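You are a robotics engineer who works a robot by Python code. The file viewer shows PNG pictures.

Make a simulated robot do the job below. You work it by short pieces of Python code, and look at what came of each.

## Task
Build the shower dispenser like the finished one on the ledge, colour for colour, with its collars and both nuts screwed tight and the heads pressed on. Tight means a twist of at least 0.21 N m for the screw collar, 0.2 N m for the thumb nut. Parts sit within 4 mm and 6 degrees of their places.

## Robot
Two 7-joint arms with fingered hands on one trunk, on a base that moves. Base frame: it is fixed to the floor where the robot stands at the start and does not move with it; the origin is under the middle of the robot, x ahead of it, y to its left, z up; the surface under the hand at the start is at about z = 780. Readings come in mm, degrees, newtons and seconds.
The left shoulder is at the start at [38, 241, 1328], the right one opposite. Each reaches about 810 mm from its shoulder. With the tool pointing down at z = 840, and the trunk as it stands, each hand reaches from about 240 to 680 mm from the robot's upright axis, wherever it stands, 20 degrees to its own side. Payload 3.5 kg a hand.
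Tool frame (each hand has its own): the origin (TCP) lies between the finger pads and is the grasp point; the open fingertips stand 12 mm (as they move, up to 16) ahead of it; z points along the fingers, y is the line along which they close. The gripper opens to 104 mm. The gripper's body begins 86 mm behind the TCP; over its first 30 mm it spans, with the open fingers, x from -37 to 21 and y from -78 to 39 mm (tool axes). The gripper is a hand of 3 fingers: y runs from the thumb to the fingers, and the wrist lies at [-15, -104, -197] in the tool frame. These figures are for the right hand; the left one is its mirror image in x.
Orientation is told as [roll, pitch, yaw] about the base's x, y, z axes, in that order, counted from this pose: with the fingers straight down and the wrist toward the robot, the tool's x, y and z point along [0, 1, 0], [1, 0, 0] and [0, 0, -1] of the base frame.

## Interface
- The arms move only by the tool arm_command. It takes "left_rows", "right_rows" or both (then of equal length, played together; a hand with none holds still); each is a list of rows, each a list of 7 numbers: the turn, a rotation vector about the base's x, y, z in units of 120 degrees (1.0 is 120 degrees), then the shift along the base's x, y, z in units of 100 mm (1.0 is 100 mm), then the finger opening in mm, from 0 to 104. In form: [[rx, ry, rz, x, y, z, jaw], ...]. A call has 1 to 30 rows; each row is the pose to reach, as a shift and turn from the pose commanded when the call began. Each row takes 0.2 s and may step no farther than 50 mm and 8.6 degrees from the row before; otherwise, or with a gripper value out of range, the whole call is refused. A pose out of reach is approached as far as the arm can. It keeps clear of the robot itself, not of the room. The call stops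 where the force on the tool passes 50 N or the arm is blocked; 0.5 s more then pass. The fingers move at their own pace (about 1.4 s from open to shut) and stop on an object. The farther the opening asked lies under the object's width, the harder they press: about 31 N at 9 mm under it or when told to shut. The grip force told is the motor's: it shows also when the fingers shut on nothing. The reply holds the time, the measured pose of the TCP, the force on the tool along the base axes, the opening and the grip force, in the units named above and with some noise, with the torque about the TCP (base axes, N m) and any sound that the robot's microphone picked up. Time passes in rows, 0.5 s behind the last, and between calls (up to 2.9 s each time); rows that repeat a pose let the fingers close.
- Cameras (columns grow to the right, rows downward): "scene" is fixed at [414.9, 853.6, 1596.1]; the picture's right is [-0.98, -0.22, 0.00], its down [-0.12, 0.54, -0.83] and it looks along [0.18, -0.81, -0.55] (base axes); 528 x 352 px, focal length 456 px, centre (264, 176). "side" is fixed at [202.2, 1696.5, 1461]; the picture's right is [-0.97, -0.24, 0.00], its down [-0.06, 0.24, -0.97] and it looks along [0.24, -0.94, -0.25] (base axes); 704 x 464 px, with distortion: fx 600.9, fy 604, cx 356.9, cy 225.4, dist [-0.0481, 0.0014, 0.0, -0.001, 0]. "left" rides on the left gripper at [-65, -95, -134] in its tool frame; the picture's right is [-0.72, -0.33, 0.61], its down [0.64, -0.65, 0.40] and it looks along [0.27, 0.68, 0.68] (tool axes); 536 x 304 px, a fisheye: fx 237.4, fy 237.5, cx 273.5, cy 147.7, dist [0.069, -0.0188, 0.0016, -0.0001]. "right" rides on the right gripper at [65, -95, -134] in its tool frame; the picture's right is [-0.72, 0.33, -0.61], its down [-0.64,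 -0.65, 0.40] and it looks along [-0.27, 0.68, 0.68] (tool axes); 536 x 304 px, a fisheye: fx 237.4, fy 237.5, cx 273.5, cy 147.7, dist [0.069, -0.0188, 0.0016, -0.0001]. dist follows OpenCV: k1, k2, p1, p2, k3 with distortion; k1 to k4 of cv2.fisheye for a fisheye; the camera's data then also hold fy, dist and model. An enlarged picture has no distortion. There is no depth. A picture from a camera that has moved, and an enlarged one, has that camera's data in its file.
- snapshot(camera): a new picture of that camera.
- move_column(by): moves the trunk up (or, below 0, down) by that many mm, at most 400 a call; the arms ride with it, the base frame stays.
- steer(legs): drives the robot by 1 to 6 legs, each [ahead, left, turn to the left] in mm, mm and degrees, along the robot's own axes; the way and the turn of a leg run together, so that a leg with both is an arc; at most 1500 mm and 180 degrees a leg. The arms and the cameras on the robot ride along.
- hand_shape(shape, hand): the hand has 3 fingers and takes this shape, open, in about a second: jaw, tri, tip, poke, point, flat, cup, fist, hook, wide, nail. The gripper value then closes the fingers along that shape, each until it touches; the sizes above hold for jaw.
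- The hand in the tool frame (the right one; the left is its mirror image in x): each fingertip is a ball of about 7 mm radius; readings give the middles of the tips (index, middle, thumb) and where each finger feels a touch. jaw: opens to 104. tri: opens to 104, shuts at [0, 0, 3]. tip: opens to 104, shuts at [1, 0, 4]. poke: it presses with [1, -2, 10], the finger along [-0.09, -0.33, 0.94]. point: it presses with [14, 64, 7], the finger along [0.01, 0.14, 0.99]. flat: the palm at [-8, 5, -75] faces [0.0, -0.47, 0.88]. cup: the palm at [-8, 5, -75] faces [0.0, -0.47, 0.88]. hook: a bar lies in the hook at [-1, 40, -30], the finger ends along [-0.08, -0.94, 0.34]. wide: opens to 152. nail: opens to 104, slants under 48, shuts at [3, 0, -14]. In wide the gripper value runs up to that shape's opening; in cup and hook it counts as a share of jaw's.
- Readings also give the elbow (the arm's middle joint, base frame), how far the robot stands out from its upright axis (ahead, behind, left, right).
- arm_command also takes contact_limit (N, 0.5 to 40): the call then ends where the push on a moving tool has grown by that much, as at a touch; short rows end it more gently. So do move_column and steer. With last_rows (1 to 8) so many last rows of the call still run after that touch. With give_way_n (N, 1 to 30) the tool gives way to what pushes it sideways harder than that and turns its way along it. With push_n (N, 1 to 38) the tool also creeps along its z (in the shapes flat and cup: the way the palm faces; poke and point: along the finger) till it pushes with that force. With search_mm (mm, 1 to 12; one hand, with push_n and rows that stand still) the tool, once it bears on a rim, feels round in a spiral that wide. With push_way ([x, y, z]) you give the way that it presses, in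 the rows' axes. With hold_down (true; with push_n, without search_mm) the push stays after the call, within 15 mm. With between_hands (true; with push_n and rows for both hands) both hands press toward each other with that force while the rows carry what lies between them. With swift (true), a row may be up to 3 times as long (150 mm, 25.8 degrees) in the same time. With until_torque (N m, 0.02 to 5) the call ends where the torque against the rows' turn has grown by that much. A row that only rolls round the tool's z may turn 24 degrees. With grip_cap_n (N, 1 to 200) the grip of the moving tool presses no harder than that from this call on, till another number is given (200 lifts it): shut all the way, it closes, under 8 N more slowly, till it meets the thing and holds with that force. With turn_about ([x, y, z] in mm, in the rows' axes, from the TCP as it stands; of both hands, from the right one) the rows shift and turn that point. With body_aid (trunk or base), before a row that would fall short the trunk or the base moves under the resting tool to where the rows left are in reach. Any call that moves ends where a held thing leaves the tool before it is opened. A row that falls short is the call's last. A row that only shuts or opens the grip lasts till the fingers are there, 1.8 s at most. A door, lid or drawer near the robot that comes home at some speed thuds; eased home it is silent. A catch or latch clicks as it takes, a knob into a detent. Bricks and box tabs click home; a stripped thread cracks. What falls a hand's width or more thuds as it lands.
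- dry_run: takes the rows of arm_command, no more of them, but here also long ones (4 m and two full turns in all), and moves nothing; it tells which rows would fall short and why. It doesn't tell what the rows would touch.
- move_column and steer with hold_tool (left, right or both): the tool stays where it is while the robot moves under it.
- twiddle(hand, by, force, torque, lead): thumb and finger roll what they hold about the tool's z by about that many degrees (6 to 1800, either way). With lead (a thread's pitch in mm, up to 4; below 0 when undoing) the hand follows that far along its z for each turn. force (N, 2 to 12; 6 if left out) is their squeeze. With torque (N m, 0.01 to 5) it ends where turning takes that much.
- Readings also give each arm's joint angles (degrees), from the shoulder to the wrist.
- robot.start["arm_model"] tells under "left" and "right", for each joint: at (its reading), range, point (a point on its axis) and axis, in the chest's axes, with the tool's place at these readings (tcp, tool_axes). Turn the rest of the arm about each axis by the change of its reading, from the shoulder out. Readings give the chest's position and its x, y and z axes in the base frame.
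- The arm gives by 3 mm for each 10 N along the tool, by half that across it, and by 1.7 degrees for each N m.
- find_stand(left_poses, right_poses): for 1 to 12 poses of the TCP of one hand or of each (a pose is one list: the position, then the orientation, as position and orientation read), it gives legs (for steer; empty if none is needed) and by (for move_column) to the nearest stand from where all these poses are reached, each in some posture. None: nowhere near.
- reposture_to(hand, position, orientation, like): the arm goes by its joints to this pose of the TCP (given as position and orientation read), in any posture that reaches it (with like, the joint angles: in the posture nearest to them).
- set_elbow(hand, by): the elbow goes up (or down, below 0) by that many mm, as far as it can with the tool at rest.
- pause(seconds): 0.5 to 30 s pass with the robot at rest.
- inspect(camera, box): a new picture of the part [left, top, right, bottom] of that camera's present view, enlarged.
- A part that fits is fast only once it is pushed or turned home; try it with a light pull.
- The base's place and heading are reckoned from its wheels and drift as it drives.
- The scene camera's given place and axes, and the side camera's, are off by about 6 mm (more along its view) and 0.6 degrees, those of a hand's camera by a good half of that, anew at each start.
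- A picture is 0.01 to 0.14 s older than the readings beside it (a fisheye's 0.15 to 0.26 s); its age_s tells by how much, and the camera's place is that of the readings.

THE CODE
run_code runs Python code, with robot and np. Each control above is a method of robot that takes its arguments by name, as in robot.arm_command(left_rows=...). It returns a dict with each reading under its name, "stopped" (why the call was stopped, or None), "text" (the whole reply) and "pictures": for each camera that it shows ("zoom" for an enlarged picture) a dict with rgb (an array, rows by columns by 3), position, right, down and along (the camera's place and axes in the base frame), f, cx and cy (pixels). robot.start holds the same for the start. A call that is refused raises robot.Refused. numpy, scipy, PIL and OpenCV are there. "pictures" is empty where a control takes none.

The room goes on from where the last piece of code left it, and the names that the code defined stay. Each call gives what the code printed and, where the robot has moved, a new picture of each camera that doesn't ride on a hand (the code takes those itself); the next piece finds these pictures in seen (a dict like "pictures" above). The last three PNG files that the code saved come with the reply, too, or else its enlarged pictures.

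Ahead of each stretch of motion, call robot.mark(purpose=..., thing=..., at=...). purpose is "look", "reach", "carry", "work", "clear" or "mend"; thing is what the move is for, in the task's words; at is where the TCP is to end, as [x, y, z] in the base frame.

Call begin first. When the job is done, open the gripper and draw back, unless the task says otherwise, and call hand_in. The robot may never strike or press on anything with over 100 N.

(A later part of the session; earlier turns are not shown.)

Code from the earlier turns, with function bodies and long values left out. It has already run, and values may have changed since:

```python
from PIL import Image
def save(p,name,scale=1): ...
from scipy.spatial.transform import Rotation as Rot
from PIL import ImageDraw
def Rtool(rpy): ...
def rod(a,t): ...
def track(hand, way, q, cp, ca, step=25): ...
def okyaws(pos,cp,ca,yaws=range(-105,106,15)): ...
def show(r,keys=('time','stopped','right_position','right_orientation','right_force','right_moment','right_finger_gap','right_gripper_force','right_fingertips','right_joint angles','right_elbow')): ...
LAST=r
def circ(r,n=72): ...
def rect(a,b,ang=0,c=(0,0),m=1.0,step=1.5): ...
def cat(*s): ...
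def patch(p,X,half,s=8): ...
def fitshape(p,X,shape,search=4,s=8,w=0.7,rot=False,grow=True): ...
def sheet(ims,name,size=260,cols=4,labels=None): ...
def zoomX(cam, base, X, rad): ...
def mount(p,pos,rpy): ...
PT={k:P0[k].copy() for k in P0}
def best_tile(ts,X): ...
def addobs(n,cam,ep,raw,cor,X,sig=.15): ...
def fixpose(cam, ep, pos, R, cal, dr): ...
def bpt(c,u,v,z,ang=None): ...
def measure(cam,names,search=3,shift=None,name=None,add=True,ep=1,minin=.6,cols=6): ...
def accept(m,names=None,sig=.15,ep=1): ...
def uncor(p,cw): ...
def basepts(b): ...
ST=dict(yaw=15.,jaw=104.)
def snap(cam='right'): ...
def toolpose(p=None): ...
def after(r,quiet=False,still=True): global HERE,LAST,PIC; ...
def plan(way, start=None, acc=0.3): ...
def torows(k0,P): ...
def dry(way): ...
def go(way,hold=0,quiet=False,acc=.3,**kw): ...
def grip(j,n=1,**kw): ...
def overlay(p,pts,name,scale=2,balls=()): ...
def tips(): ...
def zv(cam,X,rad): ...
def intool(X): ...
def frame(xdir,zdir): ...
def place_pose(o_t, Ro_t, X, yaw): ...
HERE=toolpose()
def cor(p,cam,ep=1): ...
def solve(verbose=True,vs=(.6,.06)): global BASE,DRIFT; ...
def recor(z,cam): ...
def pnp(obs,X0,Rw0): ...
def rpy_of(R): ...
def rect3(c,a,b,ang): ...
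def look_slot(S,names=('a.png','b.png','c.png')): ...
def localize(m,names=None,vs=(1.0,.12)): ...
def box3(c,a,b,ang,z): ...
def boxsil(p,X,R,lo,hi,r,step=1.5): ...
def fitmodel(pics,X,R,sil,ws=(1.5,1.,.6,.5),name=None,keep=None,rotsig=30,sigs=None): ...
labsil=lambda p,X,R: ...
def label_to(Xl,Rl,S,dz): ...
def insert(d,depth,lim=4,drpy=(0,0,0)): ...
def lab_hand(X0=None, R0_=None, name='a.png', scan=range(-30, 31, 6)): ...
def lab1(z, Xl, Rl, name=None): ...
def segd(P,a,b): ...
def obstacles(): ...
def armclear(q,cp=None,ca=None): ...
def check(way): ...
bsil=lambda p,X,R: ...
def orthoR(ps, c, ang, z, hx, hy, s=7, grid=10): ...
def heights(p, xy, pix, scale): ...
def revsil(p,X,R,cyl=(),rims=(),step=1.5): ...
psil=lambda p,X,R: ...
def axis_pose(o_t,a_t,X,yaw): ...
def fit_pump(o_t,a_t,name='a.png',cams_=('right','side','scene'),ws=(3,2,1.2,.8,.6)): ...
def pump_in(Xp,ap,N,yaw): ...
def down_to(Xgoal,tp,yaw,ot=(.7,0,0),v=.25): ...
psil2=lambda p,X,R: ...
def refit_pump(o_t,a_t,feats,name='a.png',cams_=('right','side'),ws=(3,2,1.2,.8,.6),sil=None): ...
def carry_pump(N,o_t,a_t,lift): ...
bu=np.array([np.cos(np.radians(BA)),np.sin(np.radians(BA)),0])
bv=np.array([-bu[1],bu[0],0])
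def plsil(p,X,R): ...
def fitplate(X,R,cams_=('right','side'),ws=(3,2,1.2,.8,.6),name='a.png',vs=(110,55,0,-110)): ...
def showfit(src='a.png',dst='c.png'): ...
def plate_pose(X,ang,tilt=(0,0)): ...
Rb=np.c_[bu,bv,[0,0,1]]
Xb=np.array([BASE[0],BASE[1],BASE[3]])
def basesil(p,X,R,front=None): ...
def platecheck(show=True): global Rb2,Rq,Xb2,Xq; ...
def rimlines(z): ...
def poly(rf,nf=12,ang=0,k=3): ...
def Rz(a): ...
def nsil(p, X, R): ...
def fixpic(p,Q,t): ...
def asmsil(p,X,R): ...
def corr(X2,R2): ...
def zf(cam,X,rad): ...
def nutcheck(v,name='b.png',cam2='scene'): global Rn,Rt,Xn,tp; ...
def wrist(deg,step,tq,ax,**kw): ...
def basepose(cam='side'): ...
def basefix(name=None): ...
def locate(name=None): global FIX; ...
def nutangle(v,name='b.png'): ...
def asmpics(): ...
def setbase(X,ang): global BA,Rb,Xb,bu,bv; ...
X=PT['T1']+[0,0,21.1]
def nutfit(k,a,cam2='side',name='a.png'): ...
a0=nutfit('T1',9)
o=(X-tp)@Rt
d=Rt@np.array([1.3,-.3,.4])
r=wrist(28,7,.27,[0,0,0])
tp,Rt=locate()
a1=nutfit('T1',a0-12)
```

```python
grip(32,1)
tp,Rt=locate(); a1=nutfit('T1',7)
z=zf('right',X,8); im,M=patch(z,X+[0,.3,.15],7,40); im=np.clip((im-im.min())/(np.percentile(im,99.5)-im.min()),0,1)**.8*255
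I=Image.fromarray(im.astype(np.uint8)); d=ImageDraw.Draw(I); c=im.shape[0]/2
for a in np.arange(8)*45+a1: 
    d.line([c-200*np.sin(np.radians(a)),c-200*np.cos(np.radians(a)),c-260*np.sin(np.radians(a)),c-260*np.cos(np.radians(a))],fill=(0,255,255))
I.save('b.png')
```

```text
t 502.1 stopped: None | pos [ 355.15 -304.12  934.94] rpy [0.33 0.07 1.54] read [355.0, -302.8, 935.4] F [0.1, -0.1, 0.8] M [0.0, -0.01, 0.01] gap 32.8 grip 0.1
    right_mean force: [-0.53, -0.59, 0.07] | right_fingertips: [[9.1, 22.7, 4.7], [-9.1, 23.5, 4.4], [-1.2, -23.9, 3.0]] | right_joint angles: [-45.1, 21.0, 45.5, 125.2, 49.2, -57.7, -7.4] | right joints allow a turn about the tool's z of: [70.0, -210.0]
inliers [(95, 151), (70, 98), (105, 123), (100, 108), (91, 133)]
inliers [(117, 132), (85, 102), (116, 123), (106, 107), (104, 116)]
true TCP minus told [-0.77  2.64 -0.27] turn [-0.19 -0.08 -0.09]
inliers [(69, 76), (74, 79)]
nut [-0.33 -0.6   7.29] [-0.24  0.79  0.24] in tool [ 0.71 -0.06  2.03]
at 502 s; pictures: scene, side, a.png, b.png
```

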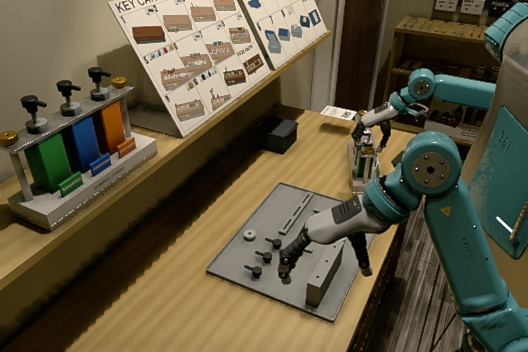

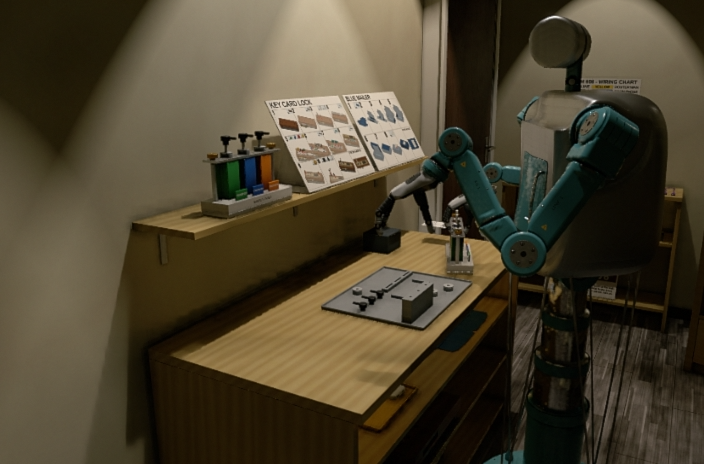

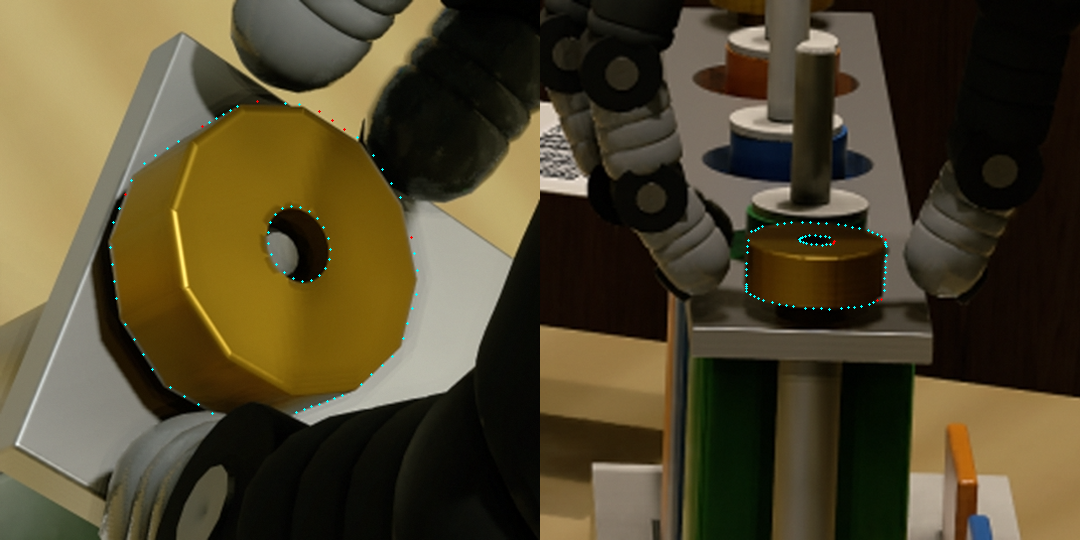

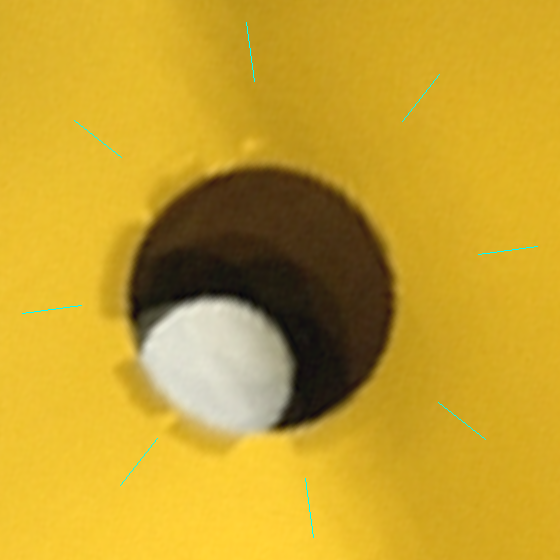

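```python
robot.mark(purpose='reach',thing='screw collar',at=[365.5,-122.,800.7])
c=PT['cC']
way=[dict(d=[0,0,30],jaw=38,v=.5,r=12),dict(p=[c[0]-2,c[1]-40,930],yaw=15,jaw=41,r=60),dict(p=[c[0],c[1],826],yaw=15,v=.6)]
if check(way): go(way,hold=2)
FIX={}
m=measure('right',['cC','cB','cA'],search=3,name='b.png'); tp,Rt=localize(m); save(zv('right',c-[0,0,6],26),'a.png',1.5); save(zv('side',c-[0,0,6],22),'c.png',1.3)
```

```text
10 rows; arm clearance 133, lowest elbow 1075; every row is in reach
t 504.6 stopped: None | pos [ 365.88 -119.81  826.01] rpy [ 0.08  0.13 15.12] read [365.6, -119.2, 825.7] F [-0.6, 0.3, 0.0] M [-0.03, -0.01, -0.01] gap 41.1 grip 0.0
    right_mean force: [0.34, -0.24, 0.02] | right_fingertips: [[9.1, 28.1, 3.9], [-9.0, 27.4, 3.9], [0.9, -27.9, 2.7]] | right_joint angles: [-32.9, 11.9, 10.5, 119.0, 18.6, -48.1, -4.5] | right joints allow a turn about the tool's z of: [20.0, -280.0]
right cC 0.73 g-0.03 a-0.0 [0.26 0.58 0.  ]
right cB 0.83 g-0.12 a0.0 [-0.05  0.56  0.  ]
right cA 0.90 g-0.01 a0.0 [-0.06  1.21  0.  ]
true TCP minus told [-0.34 -0.52  0.2 ] turn [ 0.    0.02 -0.14] res 0.05387847751387654
at 505 s; pictures: scene, side, b.png, a.png, c.png
```

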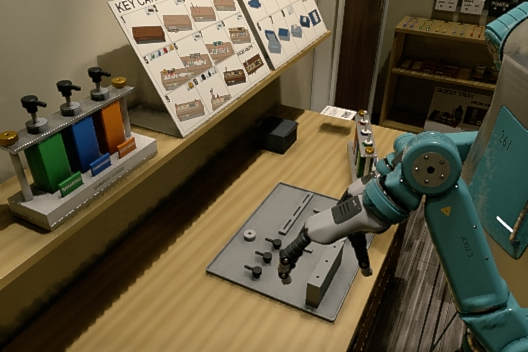

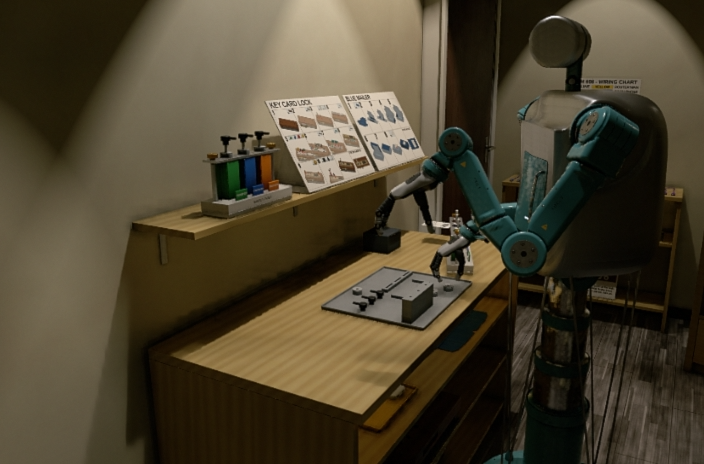

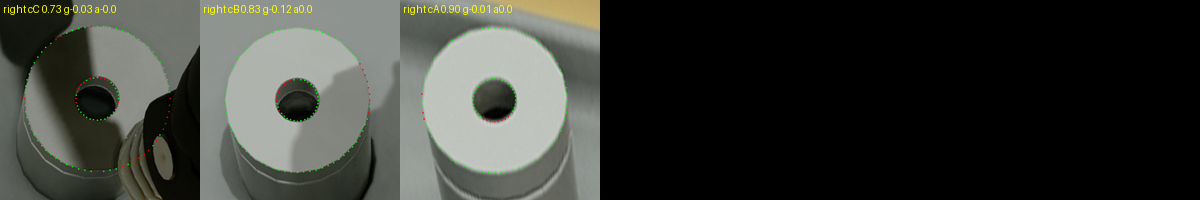

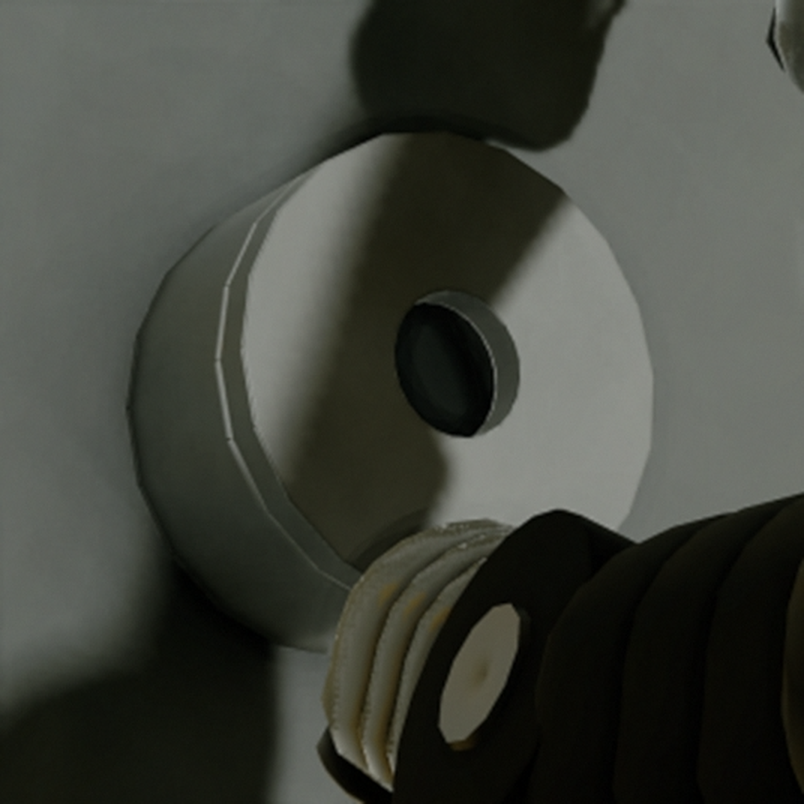

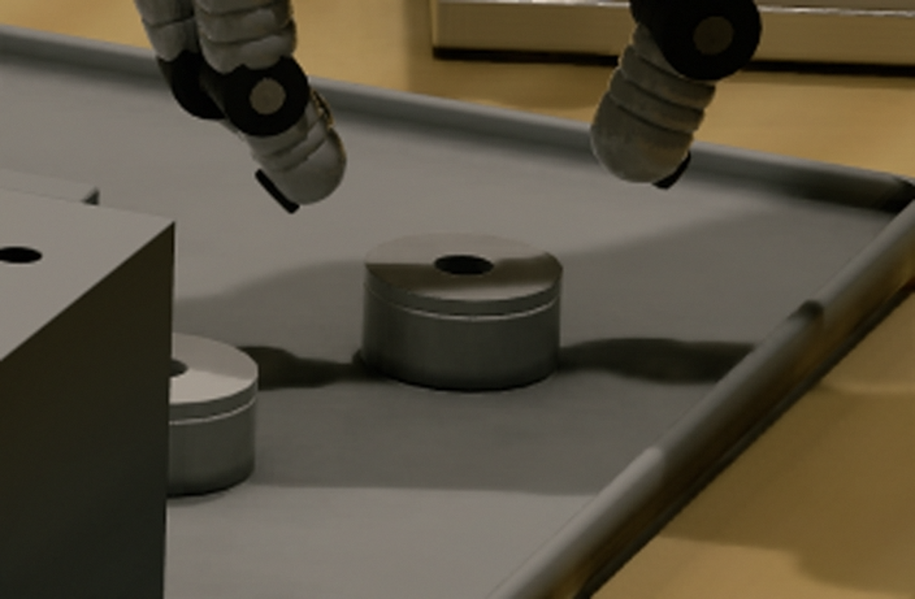

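```python
CH=15.3
def csil(p,X,R): return revsil(p,X,R,[(-CH+1,-4,16.1)],[(0,15.95,'all'),(0,4.7,'all'),(-CH,16.1,'near')],step=1.5)
def pick_collar(k,yaw,feats):
    global o_c,Ro_c,tp,Rt
    c=PT[k]; goal=c-Rtool([0,0,yaw])@np.array([.4,.1,2.0]); p=HERE[0]+(goal-tp)
    go([dict(p=p+[0,0,13],yaw=yaw,v=.4,r=4),dict(p=p,v=.14)],hold=1,quiet=True)
    Xc,Rc=fitmodel([zv('right',c-[0,0,6],26)],c,np.eye(3),csil,ws=(3,2,1.2,.8,.6),rotsig=.05,name='a.png'); o=intool(Xc); print('collar in tool',o,Xc-c)
    return o
o=pick_collar('cC',15,None)
m=measure('right',['cC','cB','cA'],search=3); tp,Rt=localize(m); print((PT['cC']-tp)@Rt)
```

```text
inliers [(110, 121)]
collar in tool [-0.33  0.63  3.3 ] [ 0.45 -0.62 -1.28]
right cC 0.75 g-0.16 a0.0 [-0.56 -0.26  0.  ]
right cB 0.78 g-0.21 a0.0 [-1.09 -0.76  0.  ]
right cA 0.91 g-0.09 a0.0 [-2.9  -0.85  0.  ]
true TCP minus told [-0.18  0.55  1.01] turn [ 0.03 -0.01 -0.04] res 0.06297929059279284
[-0.19  0.39  3.03]
at 506 s; pictures: scene, side, a.png
```

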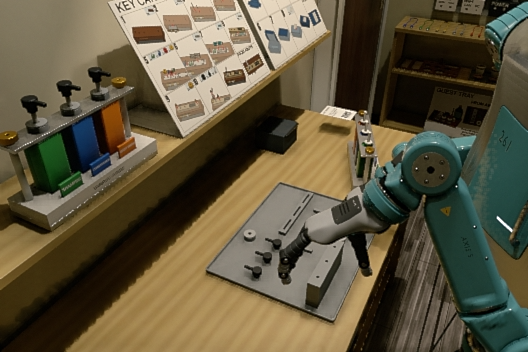

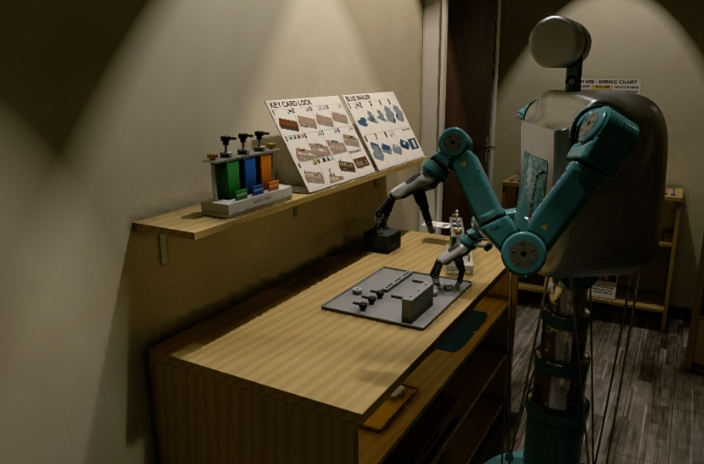

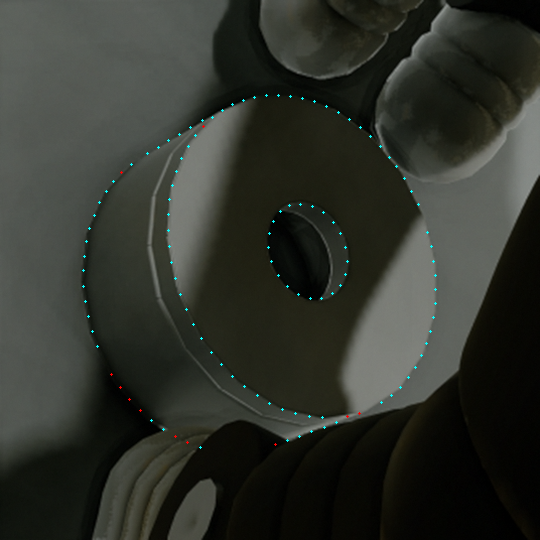

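```python
def close_collar(o):
    global o_c,Ro_c
    d=HERE[2]@(o-np.array([.4,.1,1.8])); assert np.linalg.norm(d)<4
    r=robot.arm_command(right_rows=[[0,0,0,*(d/100),33]]+[[0,0,0,*(d/100),0]]*3,grip_cap_n=8); ST['jaw']=0.; after(r)
    X1=HERE[0]+HERE[2]@np.array([.4,.1,1.8]); Xc,Rc=fitmodel([zv('right',X1-[0,0,6],26)],X1,np.eye(3),csil,ws=(2,1.2,.8,.6),rotsig=10,name='a.png'); o_c=intool(Xc); Ro_c=HERE[2].T@Rc
    print('collar in tool',o_c,'axis',Rc[:,2])
def stemsil(p,X,R): return revsil(p,X,R,[(3,29,3.95),(-8,-3,12.)],[(0,11.4,'all')],step=1.2)   # origin: flange top
def fitstem(k,cam2='side',name='c.png'):
    X=PT[k]+[0,0,2]; pn=[zf('right',X+[0,0,10],30),zv(cam2,X+[0,0,12],30)]
    Xs,Rs=fitmodel(pn,X,np.eye(3),stemsil,ws=(2,1.2,.8,.6,.5),rotsig=3,name=name); print('flange',(Xs-Xb)@Rb,'stem top',(Xs+32*Rs[:,2]-Xb)@Rb); return Xs,Rs[:,2]
def fitcollar(cam2='side',name='b.png',rotsig=10):
    X1=tp+Rt@o_c; pn=[zf('right',X1-[0,0,6],26),zv(cam2,X1-[0,0,6],30)]
    Xc,Rc=fitmodel(pn,X1,Rt@Ro_c,csil,ws=(2,1.2,.8,.6,.5),rotsig=rotsig,name=name); print('collar top',(Xc-Xb)@Rb,'z',round(Xc[2],2),'axis',Rc[:,2]@Rb,'in tool',(Xc-tp)@Rt); return Xc,Rc
close_collar(np.array([-.25,.5,3.1]))
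N=PT['N1']; robot.mark(purpose='carry',thing='screw collar',at=[float(N[0]),float(N[1]),936.])
p=np.array([N[0],N[1],981.])-Rtool([0,0,35])@o_c
way=[dict(d=[0,0,40],v=.4,r=15),dict(p=[362,-215,965],yaw=25,r=50),dict(p=[p[0],p[1]+25,992],yaw=35,v=.7,r=18),dict(p=p,v=.3)]
if check(way): go(way,hold=2,acc=.25)
tp,Rt=locate(); Xs,as_=fitstem('N1'); Xc,Rc=fitcollar()
```

```text
t 507.9 stopped: None | pos [ 366.55 -121.7   798.17] rpy [ 0.22  0.07 15.14] read [365.3, -121.7, 798.8] F [0.0, -0.1, 0.0] M [-0.02, 0.0, -0.01] gap 26.0 grip 7.2
    right_mean force: [0.41, -0.17, -0.14] | right_fingertips: [[9.4, 19.8, 4.2], [-8.5, 18.7, 3.8], [0.6, -21.0, 2.8]] | right_touch: [[7.2, 16.1, 4.1], [-6.0, 14.5, 4.3], [-0.1, -14.6, 2.7]] | right_joint angles: [-31.6, 12.0, 9.4, 112.8, 19.1, -43.2, -5.8] | right joints allow a turn about the tool's z of: [20.0, -280.0]
inliers [(99, 111)]
collar in tool [1.41 0.76 0.41] axis [-0.    0.01  1.  ]
12 rows; arm clearance 123, lowest elbow 1074; every row is in reach
t 511.1 stopped: None | pos [ 361.49 -355.19  982.08] rpy [-0.19 -0.26 34.62] read [362.4, -354.5, 981.5] F [0.1, -0.2, -0.4] M [0.0, 0.0, 0.02] gap 25.3 grip 8.2
    right_mean force: [-0.16, -0.08, -0.03] | right_fingertips: [[9.4, 19.8, 4.2], [-7.5, 17.8, 4.1], [0.8, -20.8, 3.5]] | right_touch: [[5.6, 15.7, 4.4], [-5.9, 13.8, 3.8], [0.3, -15.5, 2.8]] | right_joint angles: [-47.2, 36.6, 57.6, 107.8, 87.0, -69.3, -51.6] | right joints allow a turn about the tool's z of: [310.0, -160.0]
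inliers [(114, 146), (85, 106), (90, 131), (56, 87), (57, 66), (93, 127)]
inliers [(131, 141), (98, 110), (103, 114), (82, 97), (78, 82), (103, 111)]
true TCP minus told [-1.02  1.04  1.8 ] turn [-0.   -0.31 -0.28]
inliers [(77, 81), (80, 86)]
flange [ -1.06  67.54 113.34] stem top [ -1.27  67.79 145.34]
inliers [(98, 113), (86, 102)]
collar top [  0.56  67.69 168.29] z 981.58 axis [-0.02  0.03  1.  ] in tool [0.85 1.93 2.31]
at 511 s; pictures: scene, side, a.png, c.png, b.png
```

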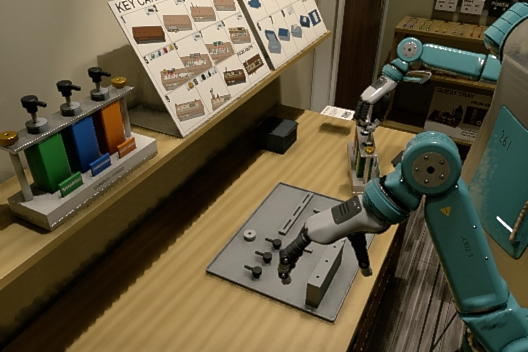

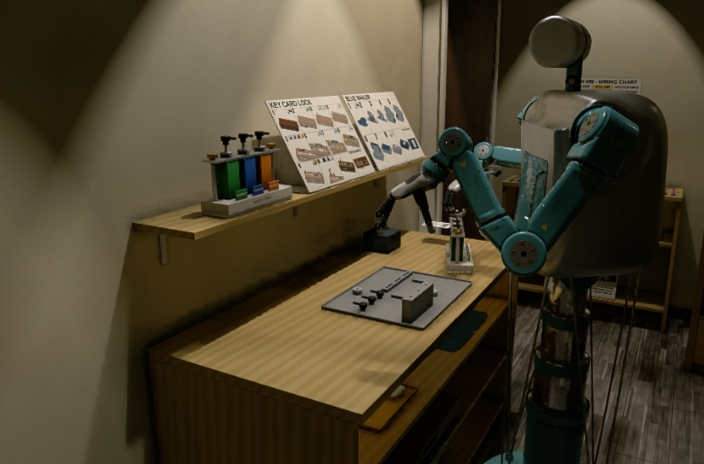

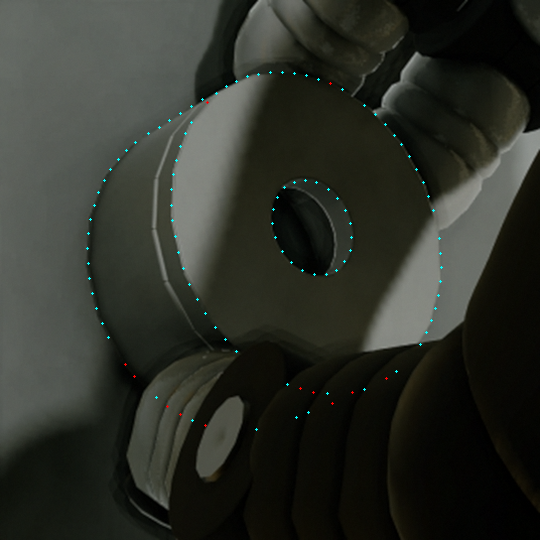

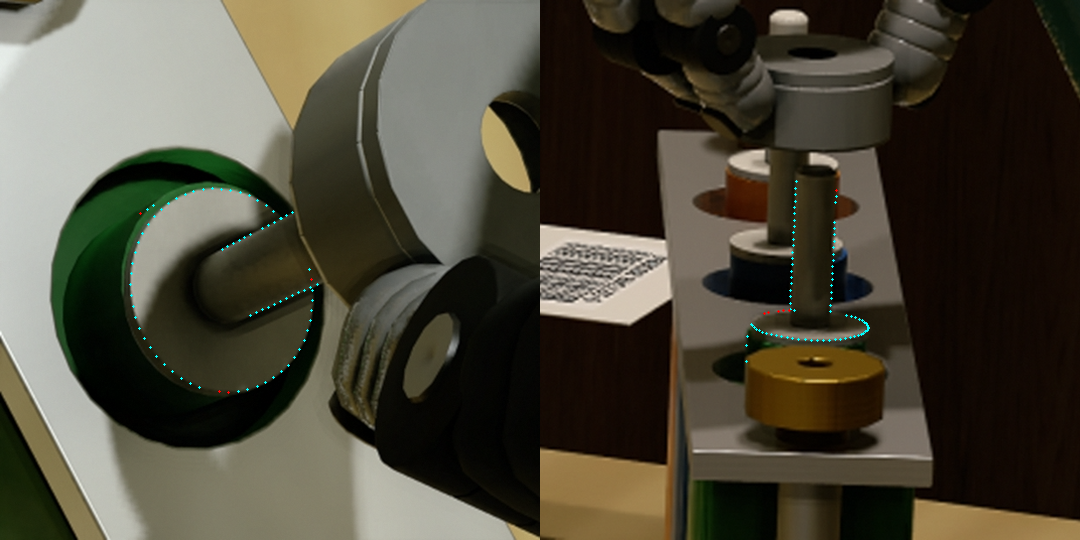

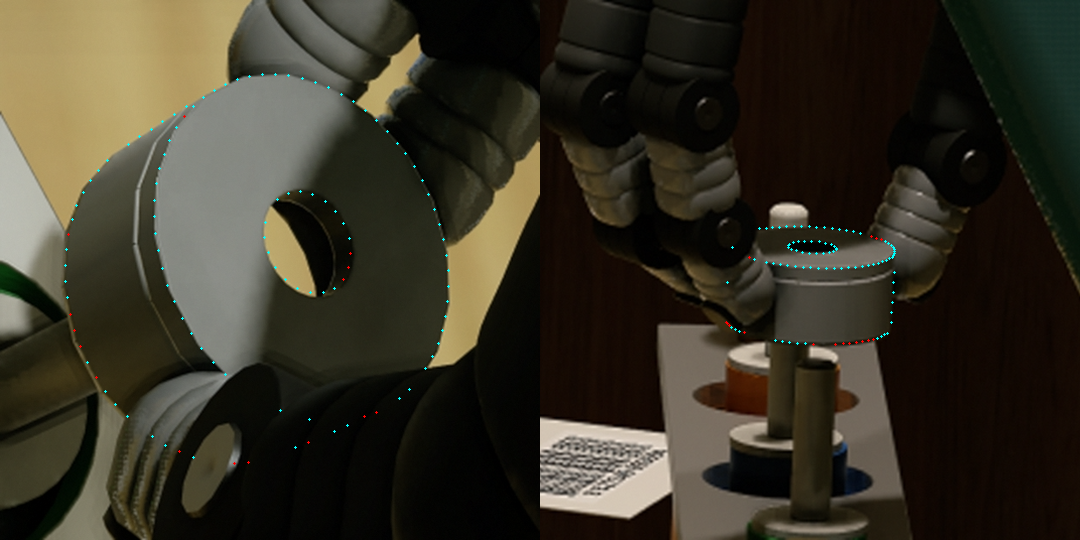

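```python
def collar_on(Xc,Rc,Xs,as_,yaw,zend=930.):
    global o_c,Ro_c
    o_c=(Xc-tp)@Rt; Ro_c=Rt.T@Rc; off=HERE[0]-tp; dR=HERE[2]@Rt.T
    top=Xs+32*as_; v=np.cross(Rc[:,2],[0,0,1]); R=Rot.from_rotvec(v*.8).as_matrix()@HERE[2]; rpy=rpy_of(R); R2=dR.T@R
    P=lambda X,z: np.array([X[0],X[1],z])-R2@o_c+off
    go([dict(p=P(top,966),rpy=rpy,v=.15)],quiet=True,hold=1); return P
P=collar_on(Xc,Rc,Xs,as_,35)
tp,Rt=locate(); Xc,Rc=fitcollar()
```

```text
inliers [(106, 133), (97, 114), (85, 132), (72, 88), (52, 66), (97, 125)]
inliers [(119, 128), (111, 119), (93, 100), (85, 91), (71, 77), (102, 105)]
true TCP minus told [-0.98  2.11  0.78] turn [-0.01 -0.21 -0.08]
inliers [(105, 113), (88, 103)]
collar top [ -2.18  67.89 153.32] z 966.61 axis [0.01 0.01 1.  ] in tool [1.07 1.71 2.08]
at 512 s; pictures: scene, side, b.png
```

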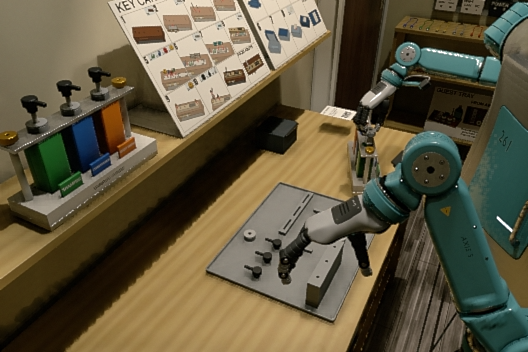

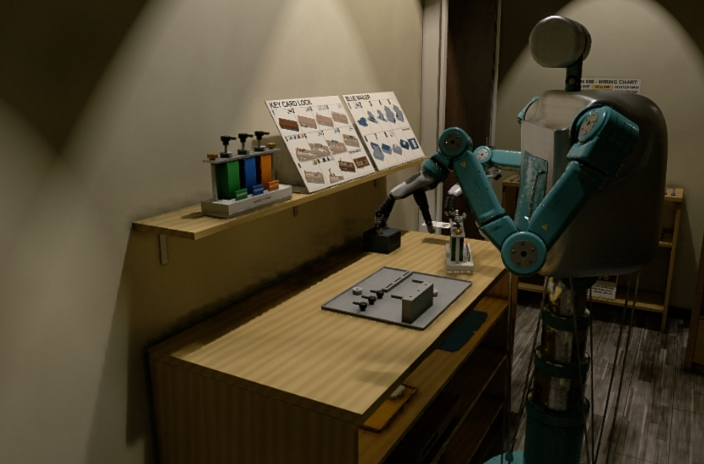

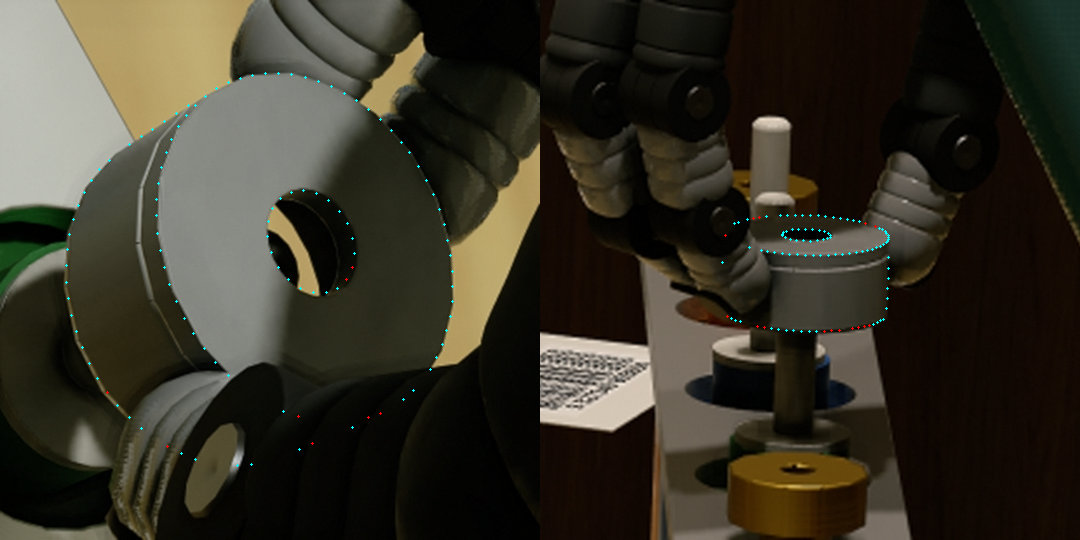

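```python
o_c=(Xc-tp)@Rt; Ro_c=Rt.T@Rc
p=HERE[0]+.7*bu
go([dict(p=p+[0,0,-3],v=.05),dict(p=p+.2*bu+[0,0,-37],v=.09)],contact_limit=2.5)
tp,Rt=locate(); Xc,Rc=fitcollar()
```

```text
t 514.3 stopped: stopped in row 9 (right hand): the force on the tool changed by as much as was asked; the commanded pose now lies on the row's line, as far along as the tool got | pos [ 359.49 -354.52  939.32] rpy [ 1.11  0.3  34.77] read [360.2, -355.4, 940.4] F [0.3, 0.0, 0.0] M [-0.01, -0.01, 0.01] gap 25.2 grip 7.8
    right_fingertips: [[9.4, 19.8, 4.2], [-7.2, 18.1, 3.4], [-0.7, -20.4, 3.0]] | right_touch: [[7.0, 15.6, 3.6], [-5.4, 13.8, 3.5], [-0.4, -15.1, 2.7]] | right_joint angles: [-44.3, 35.9, 51.5, 102.2, 85.6, -66.7, -55.8] | right joints allow a turn about the tool's z of: [310.0, -150.0] | stopped in row 9 (right hand): the force on the tool changed by as much as was asked; the commanded pose now lies on the row's line, as far along as the tool got
inliers [(78, 106), (77, 106), (88, 128), (68, 82), (51, 59), (92, 130)]
inliers [(89, 101), (82, 101), (93, 104), (80, 86), (67, 75), (103, 110)]
true TCP minus told [0.42 0.42 1.38] turn [-0.   -0.01 -0.24]
inliers [(88, 99), (73, 87)]
collar top [ -1.59  67.83 126.95] z 940.24 axis [-0.01 -0.    1.  ] in tool [1.57 0.54 0.49]
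at 514 s; pictures: scene, side, b.png
```

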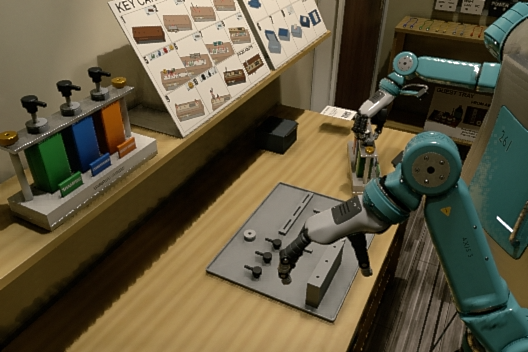

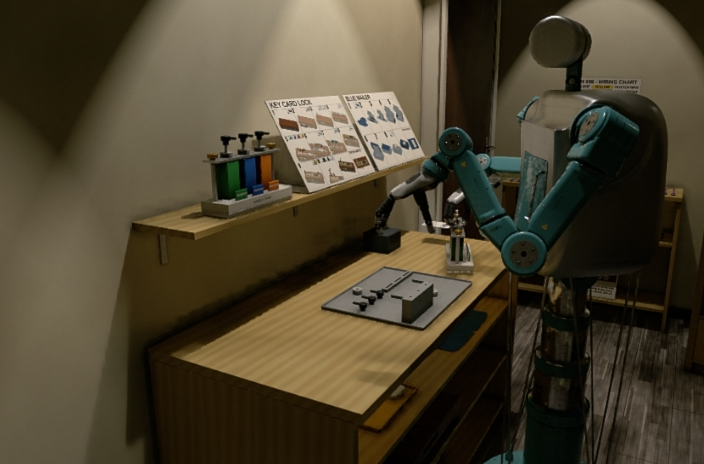

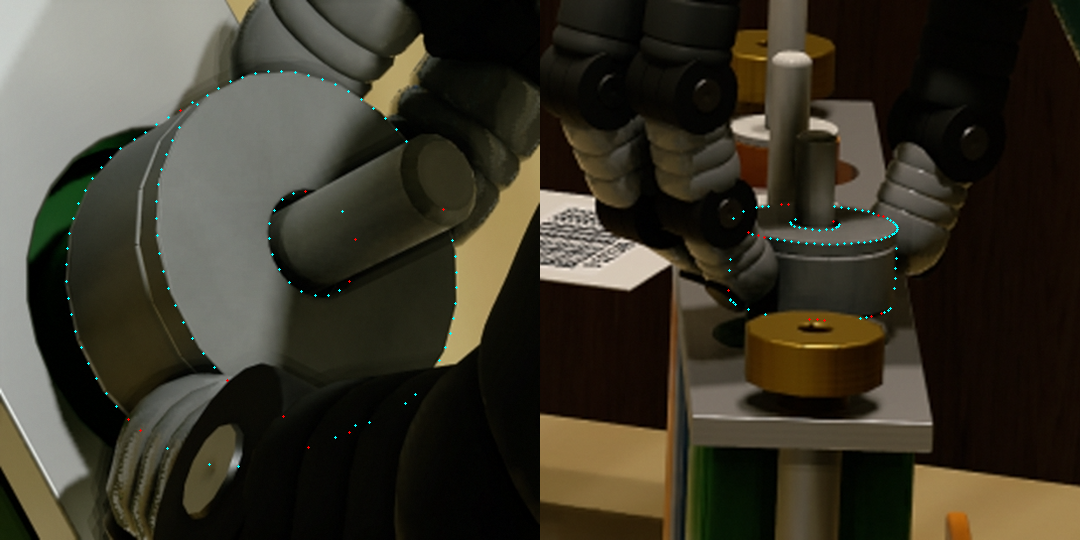

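```python
o_c=(Xc-tp)@Rt; Ro_c=Rt.T@Rc
d=1.3*bu-.4*bv
r=robot.arm_command(right_rows=[[0,0,0,*(d*min(1,(i+1)/5)/100),0] for i in range(9)],push_n=2.5); after(r)
tp,Rt=locate(); Xc,Rc=fitcollar()
```

```text
t 516.3 stopped: None | pos [ 360.52 -357.35  938.51] rpy [ 1.01  0.25 34.67] read [361.0, -356.5, 939.5] F [0.4, 0.5, 3.1] M [0.03, -0.03, -0.04] gap 25.2 grip 7.9
    right_mean force: [-0.34, 0.84, 2.98] | right_fingertips: [[9.4, 19.8, 4.2], [-7.2, 18.1, 3.4], [-0.7, -20.4, 3.0]] | right_touch: [[4.9, 16.4, 4.1], [-6.4, 14.2, 4.3], [0.0, -15.1, 3.3]] | right_joint angles: [-44.1, 36.0, 51.5, 101.8, 85.7, -66.7, -56.1] | right joints allow a turn about the tool's z of: [300.0, -150.0]
inliers [(90, 122), (90, 111), (94, 131), (69, 91), (52, 62), (99, 124)]
inliers [(101, 106), (99, 108), (101, 111), (90, 96), (74, 77), (106, 110)]
true TCP minus told [-0.84  2.57  2.24] turn [ 0.   -0.07 -0.2 ]
inliers [(100, 105), (67, 79)]
collar top [ -1.74  67.15 126.89] z 940.18 axis [-0.04 -0.    1.  ] in tool [1.47 0.66 0.59]
at 516 s; pictures: scene, side, b.png
```

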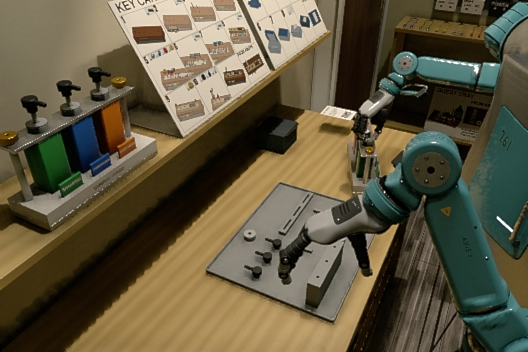

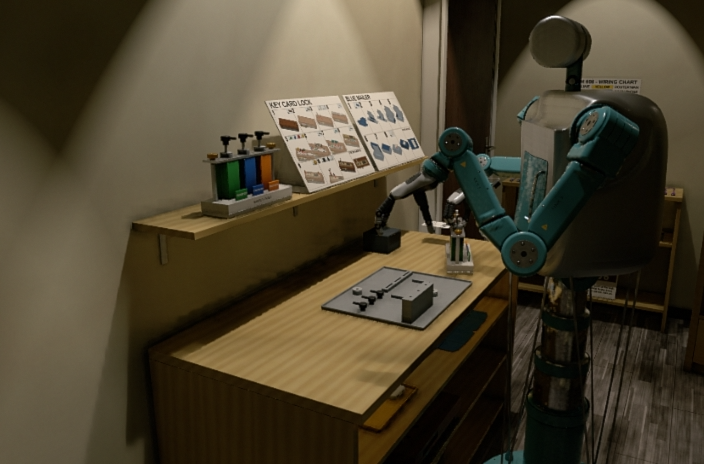

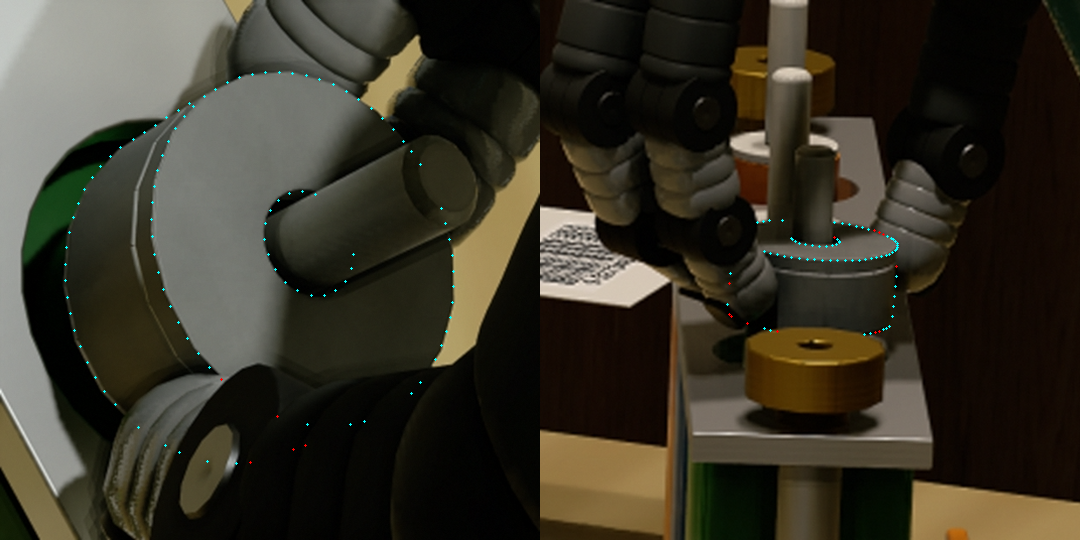

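```python
o_c=(Xc-tp)@Rt; Ro_c=Rt.T@Rc
r=robot.arm_command(right_rows=[[0,0,0,0,0,.02,0],[0,1.2/120,0,*((1.0*bu+.3*bv+[0,0,2.2])/100),0],[0,1.2/120,0,*((1.0*bu+.3*bv+[0,0,2.2])/100),0]]); after(r)
tp,Rt=locate(); Xc,Rc=fitcollar(); print('bottom',(Xc-15.3*Rc[:,2]-Xb)@Rb)
def necksil(p,X,R): return revsil(p,X,R,[(-9,-2.5,12.),(18,30,3.95)],[],step=.7)
X=PT['N1']+[0,0,2]; pn=[zf('right',X+[0,0,10],30),zv('side',X+[0,0,12],30),zv('scene',X+[0,0,12],30)]
Xs,Rs=fitmodel(pn,Xs,np.eye(3),necksil,ws=(1.,.8,.6,.5),rotsig=.5,name='a.png'); print('neck',(Xs-Xb)@Rb,Rs[:,2]@Rb); showfit()
```

```text
t 517.1 stopped: None | pos [ 362.21 -355.66  940.57] rpy [ 2.02  1.08 34.59] read [361.3, -355.4, 941.1] F [-0.5, -0.2, 0.4] M [-0.01, 0.02, 0.02] gap 25.2 grip 7.9
    right_fingertips: [[9.4, 19.8, 4.2], [-7.2, 18.1, 3.4], [-0.7, -20.4, 3.0]] | right_touch: [[5.4, 16.3, 4.1], [-6.2, 13.9, 4.0], [-0.7, -15.2, 2.6]] | right_joint angles: [-44.0, 37.0, 51.0, 101.4, 85.6, -67.4, -54.8] | right joints allow a turn about the tool's z of: [300.0, -150.0]
inliers [(83, 122), (72, 103), (82, 132), (69, 98), (54, 66), (91, 128)]
inliers [(105, 115), (91, 106), (96, 106), (88, 96), (68, 74), (101, 111)]
true TCP minus told [-1.8   1.22  0.84] turn [-0.35 -0.59 -0.1 ]
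inliers [(92, 106), (69, 86)]
collar top [ -0.4   67.32 126.77] z 940.06 axis [ 0.   -0.01  1.  ] in tool [1.12 1.16 1.37]
bottom [ -0.42  67.51 111.47]
inliers [(40, 41), (34, 35), (30, 40)]
neck [ -0.86  67.67 113.34] [-0.  0.  1.]
at 517 s; pictures: scene, side, b.png, a.png, c.png
```

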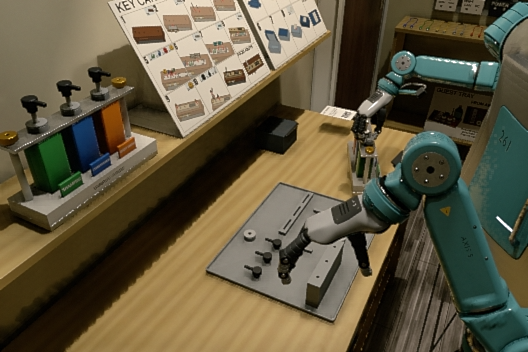

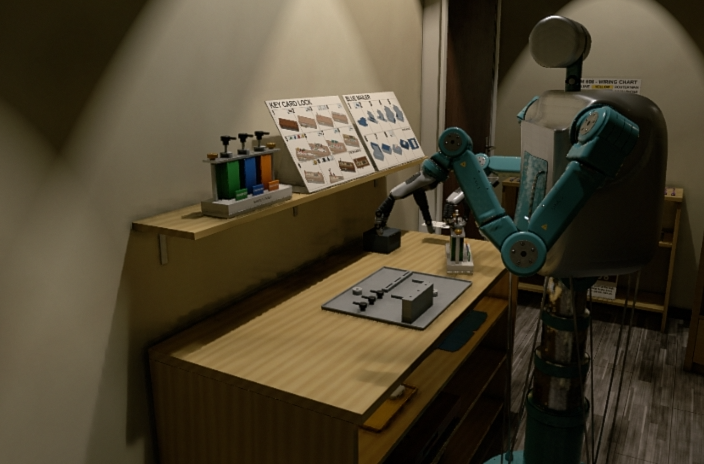

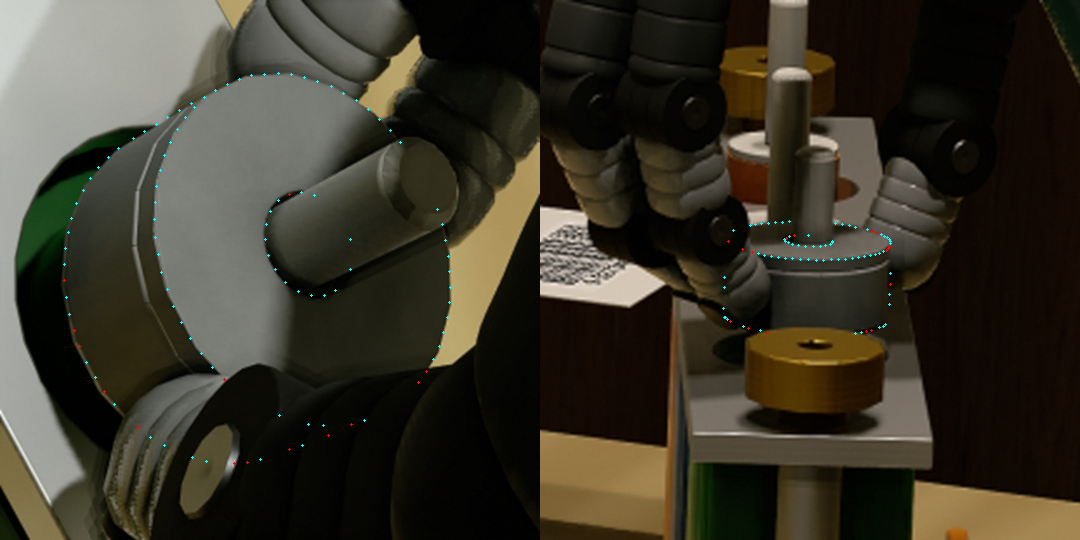

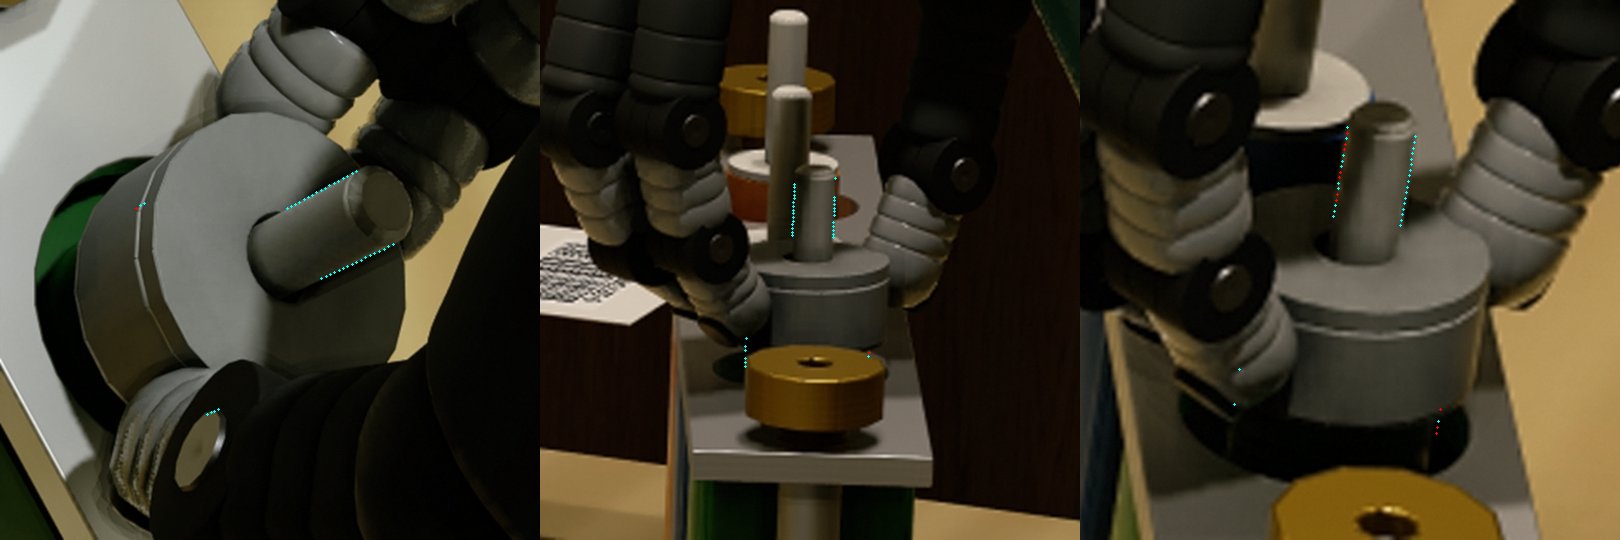

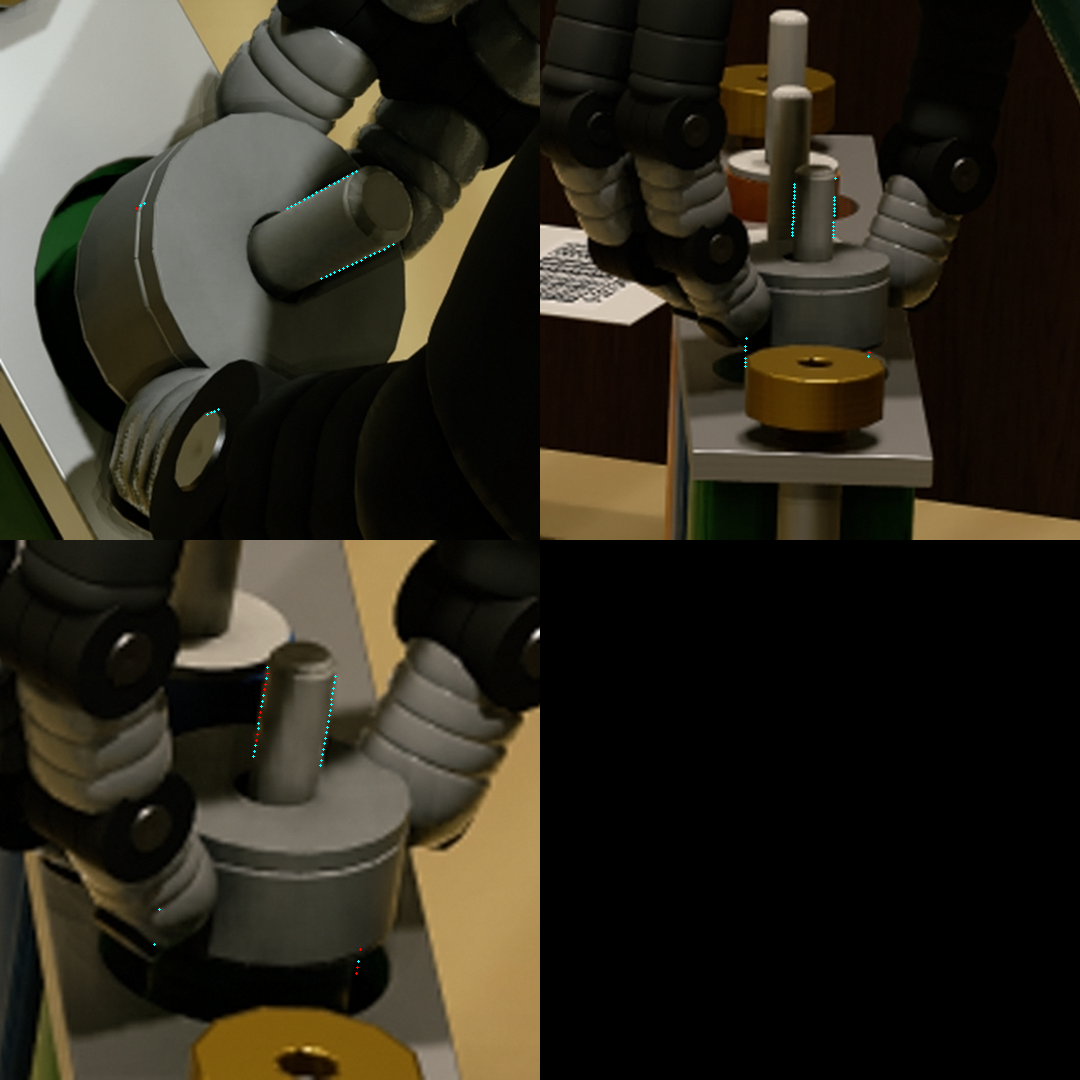

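```python
o_c=(Xc-tp)@Rt; Ro_c=Rt.T@Rc
r=robot.arm_command(right_rows=[[0]*7]*7,push_n=2.5); after(r)
tp,Rt=locate(); Xc,Rc=fitcollar(); print('bottom',(Xc-15.3*Rc[:,2]-Xb)@Rb)
```

```text
t 518.6 stopped: None | pos [ 362.54 -355.83  935.59] rpy [ 1.91  0.9  34.64] read [362.7, -355.9, 935.4] F [0.3, 0.2, 2.1] M [-0.01, -0.01, -0.03] gap 25.0 grip 8.0
    right_mean force: [-0.03, -0.06, 0.11] | right_fingertips: [[9.4, 19.8, 4.2], [-9.2, 19.1, 4.4], [0.1, -19.6, 2.4]] | right_touch: [[7.2, 16.4, 3.5], [-6.9, 13.7, 4.4], [-0.9, -13.8, 3.6]] | right_joint angles: [-43.5, 36.8, 50.3, 100.7, 85.5, -66.9, -55.5] | right joints allow a turn about the tool's z of: [300.0, -150.0]
inliers [(91, 131), (83, 112), (98, 131), (51, 101), (50, 73), (99, 127)]
inliers [(109, 121), (85, 100), (111, 112), (87, 102), (71, 79), (111, 113)]
true TCP minus told [-1.74  1.32  1.71] turn [-0.01 -0.09 -0.24]
inliers [(88, 98), (75, 84)]
collar top [  0.99  67.42 122.23] z 935.52 axis [0.01 0.01 1.  ] in tool [0.82 2.16 1.78]
bottom [  0.9   67.29 106.93]
at 519 s; pictures: scene, side, b.png
```

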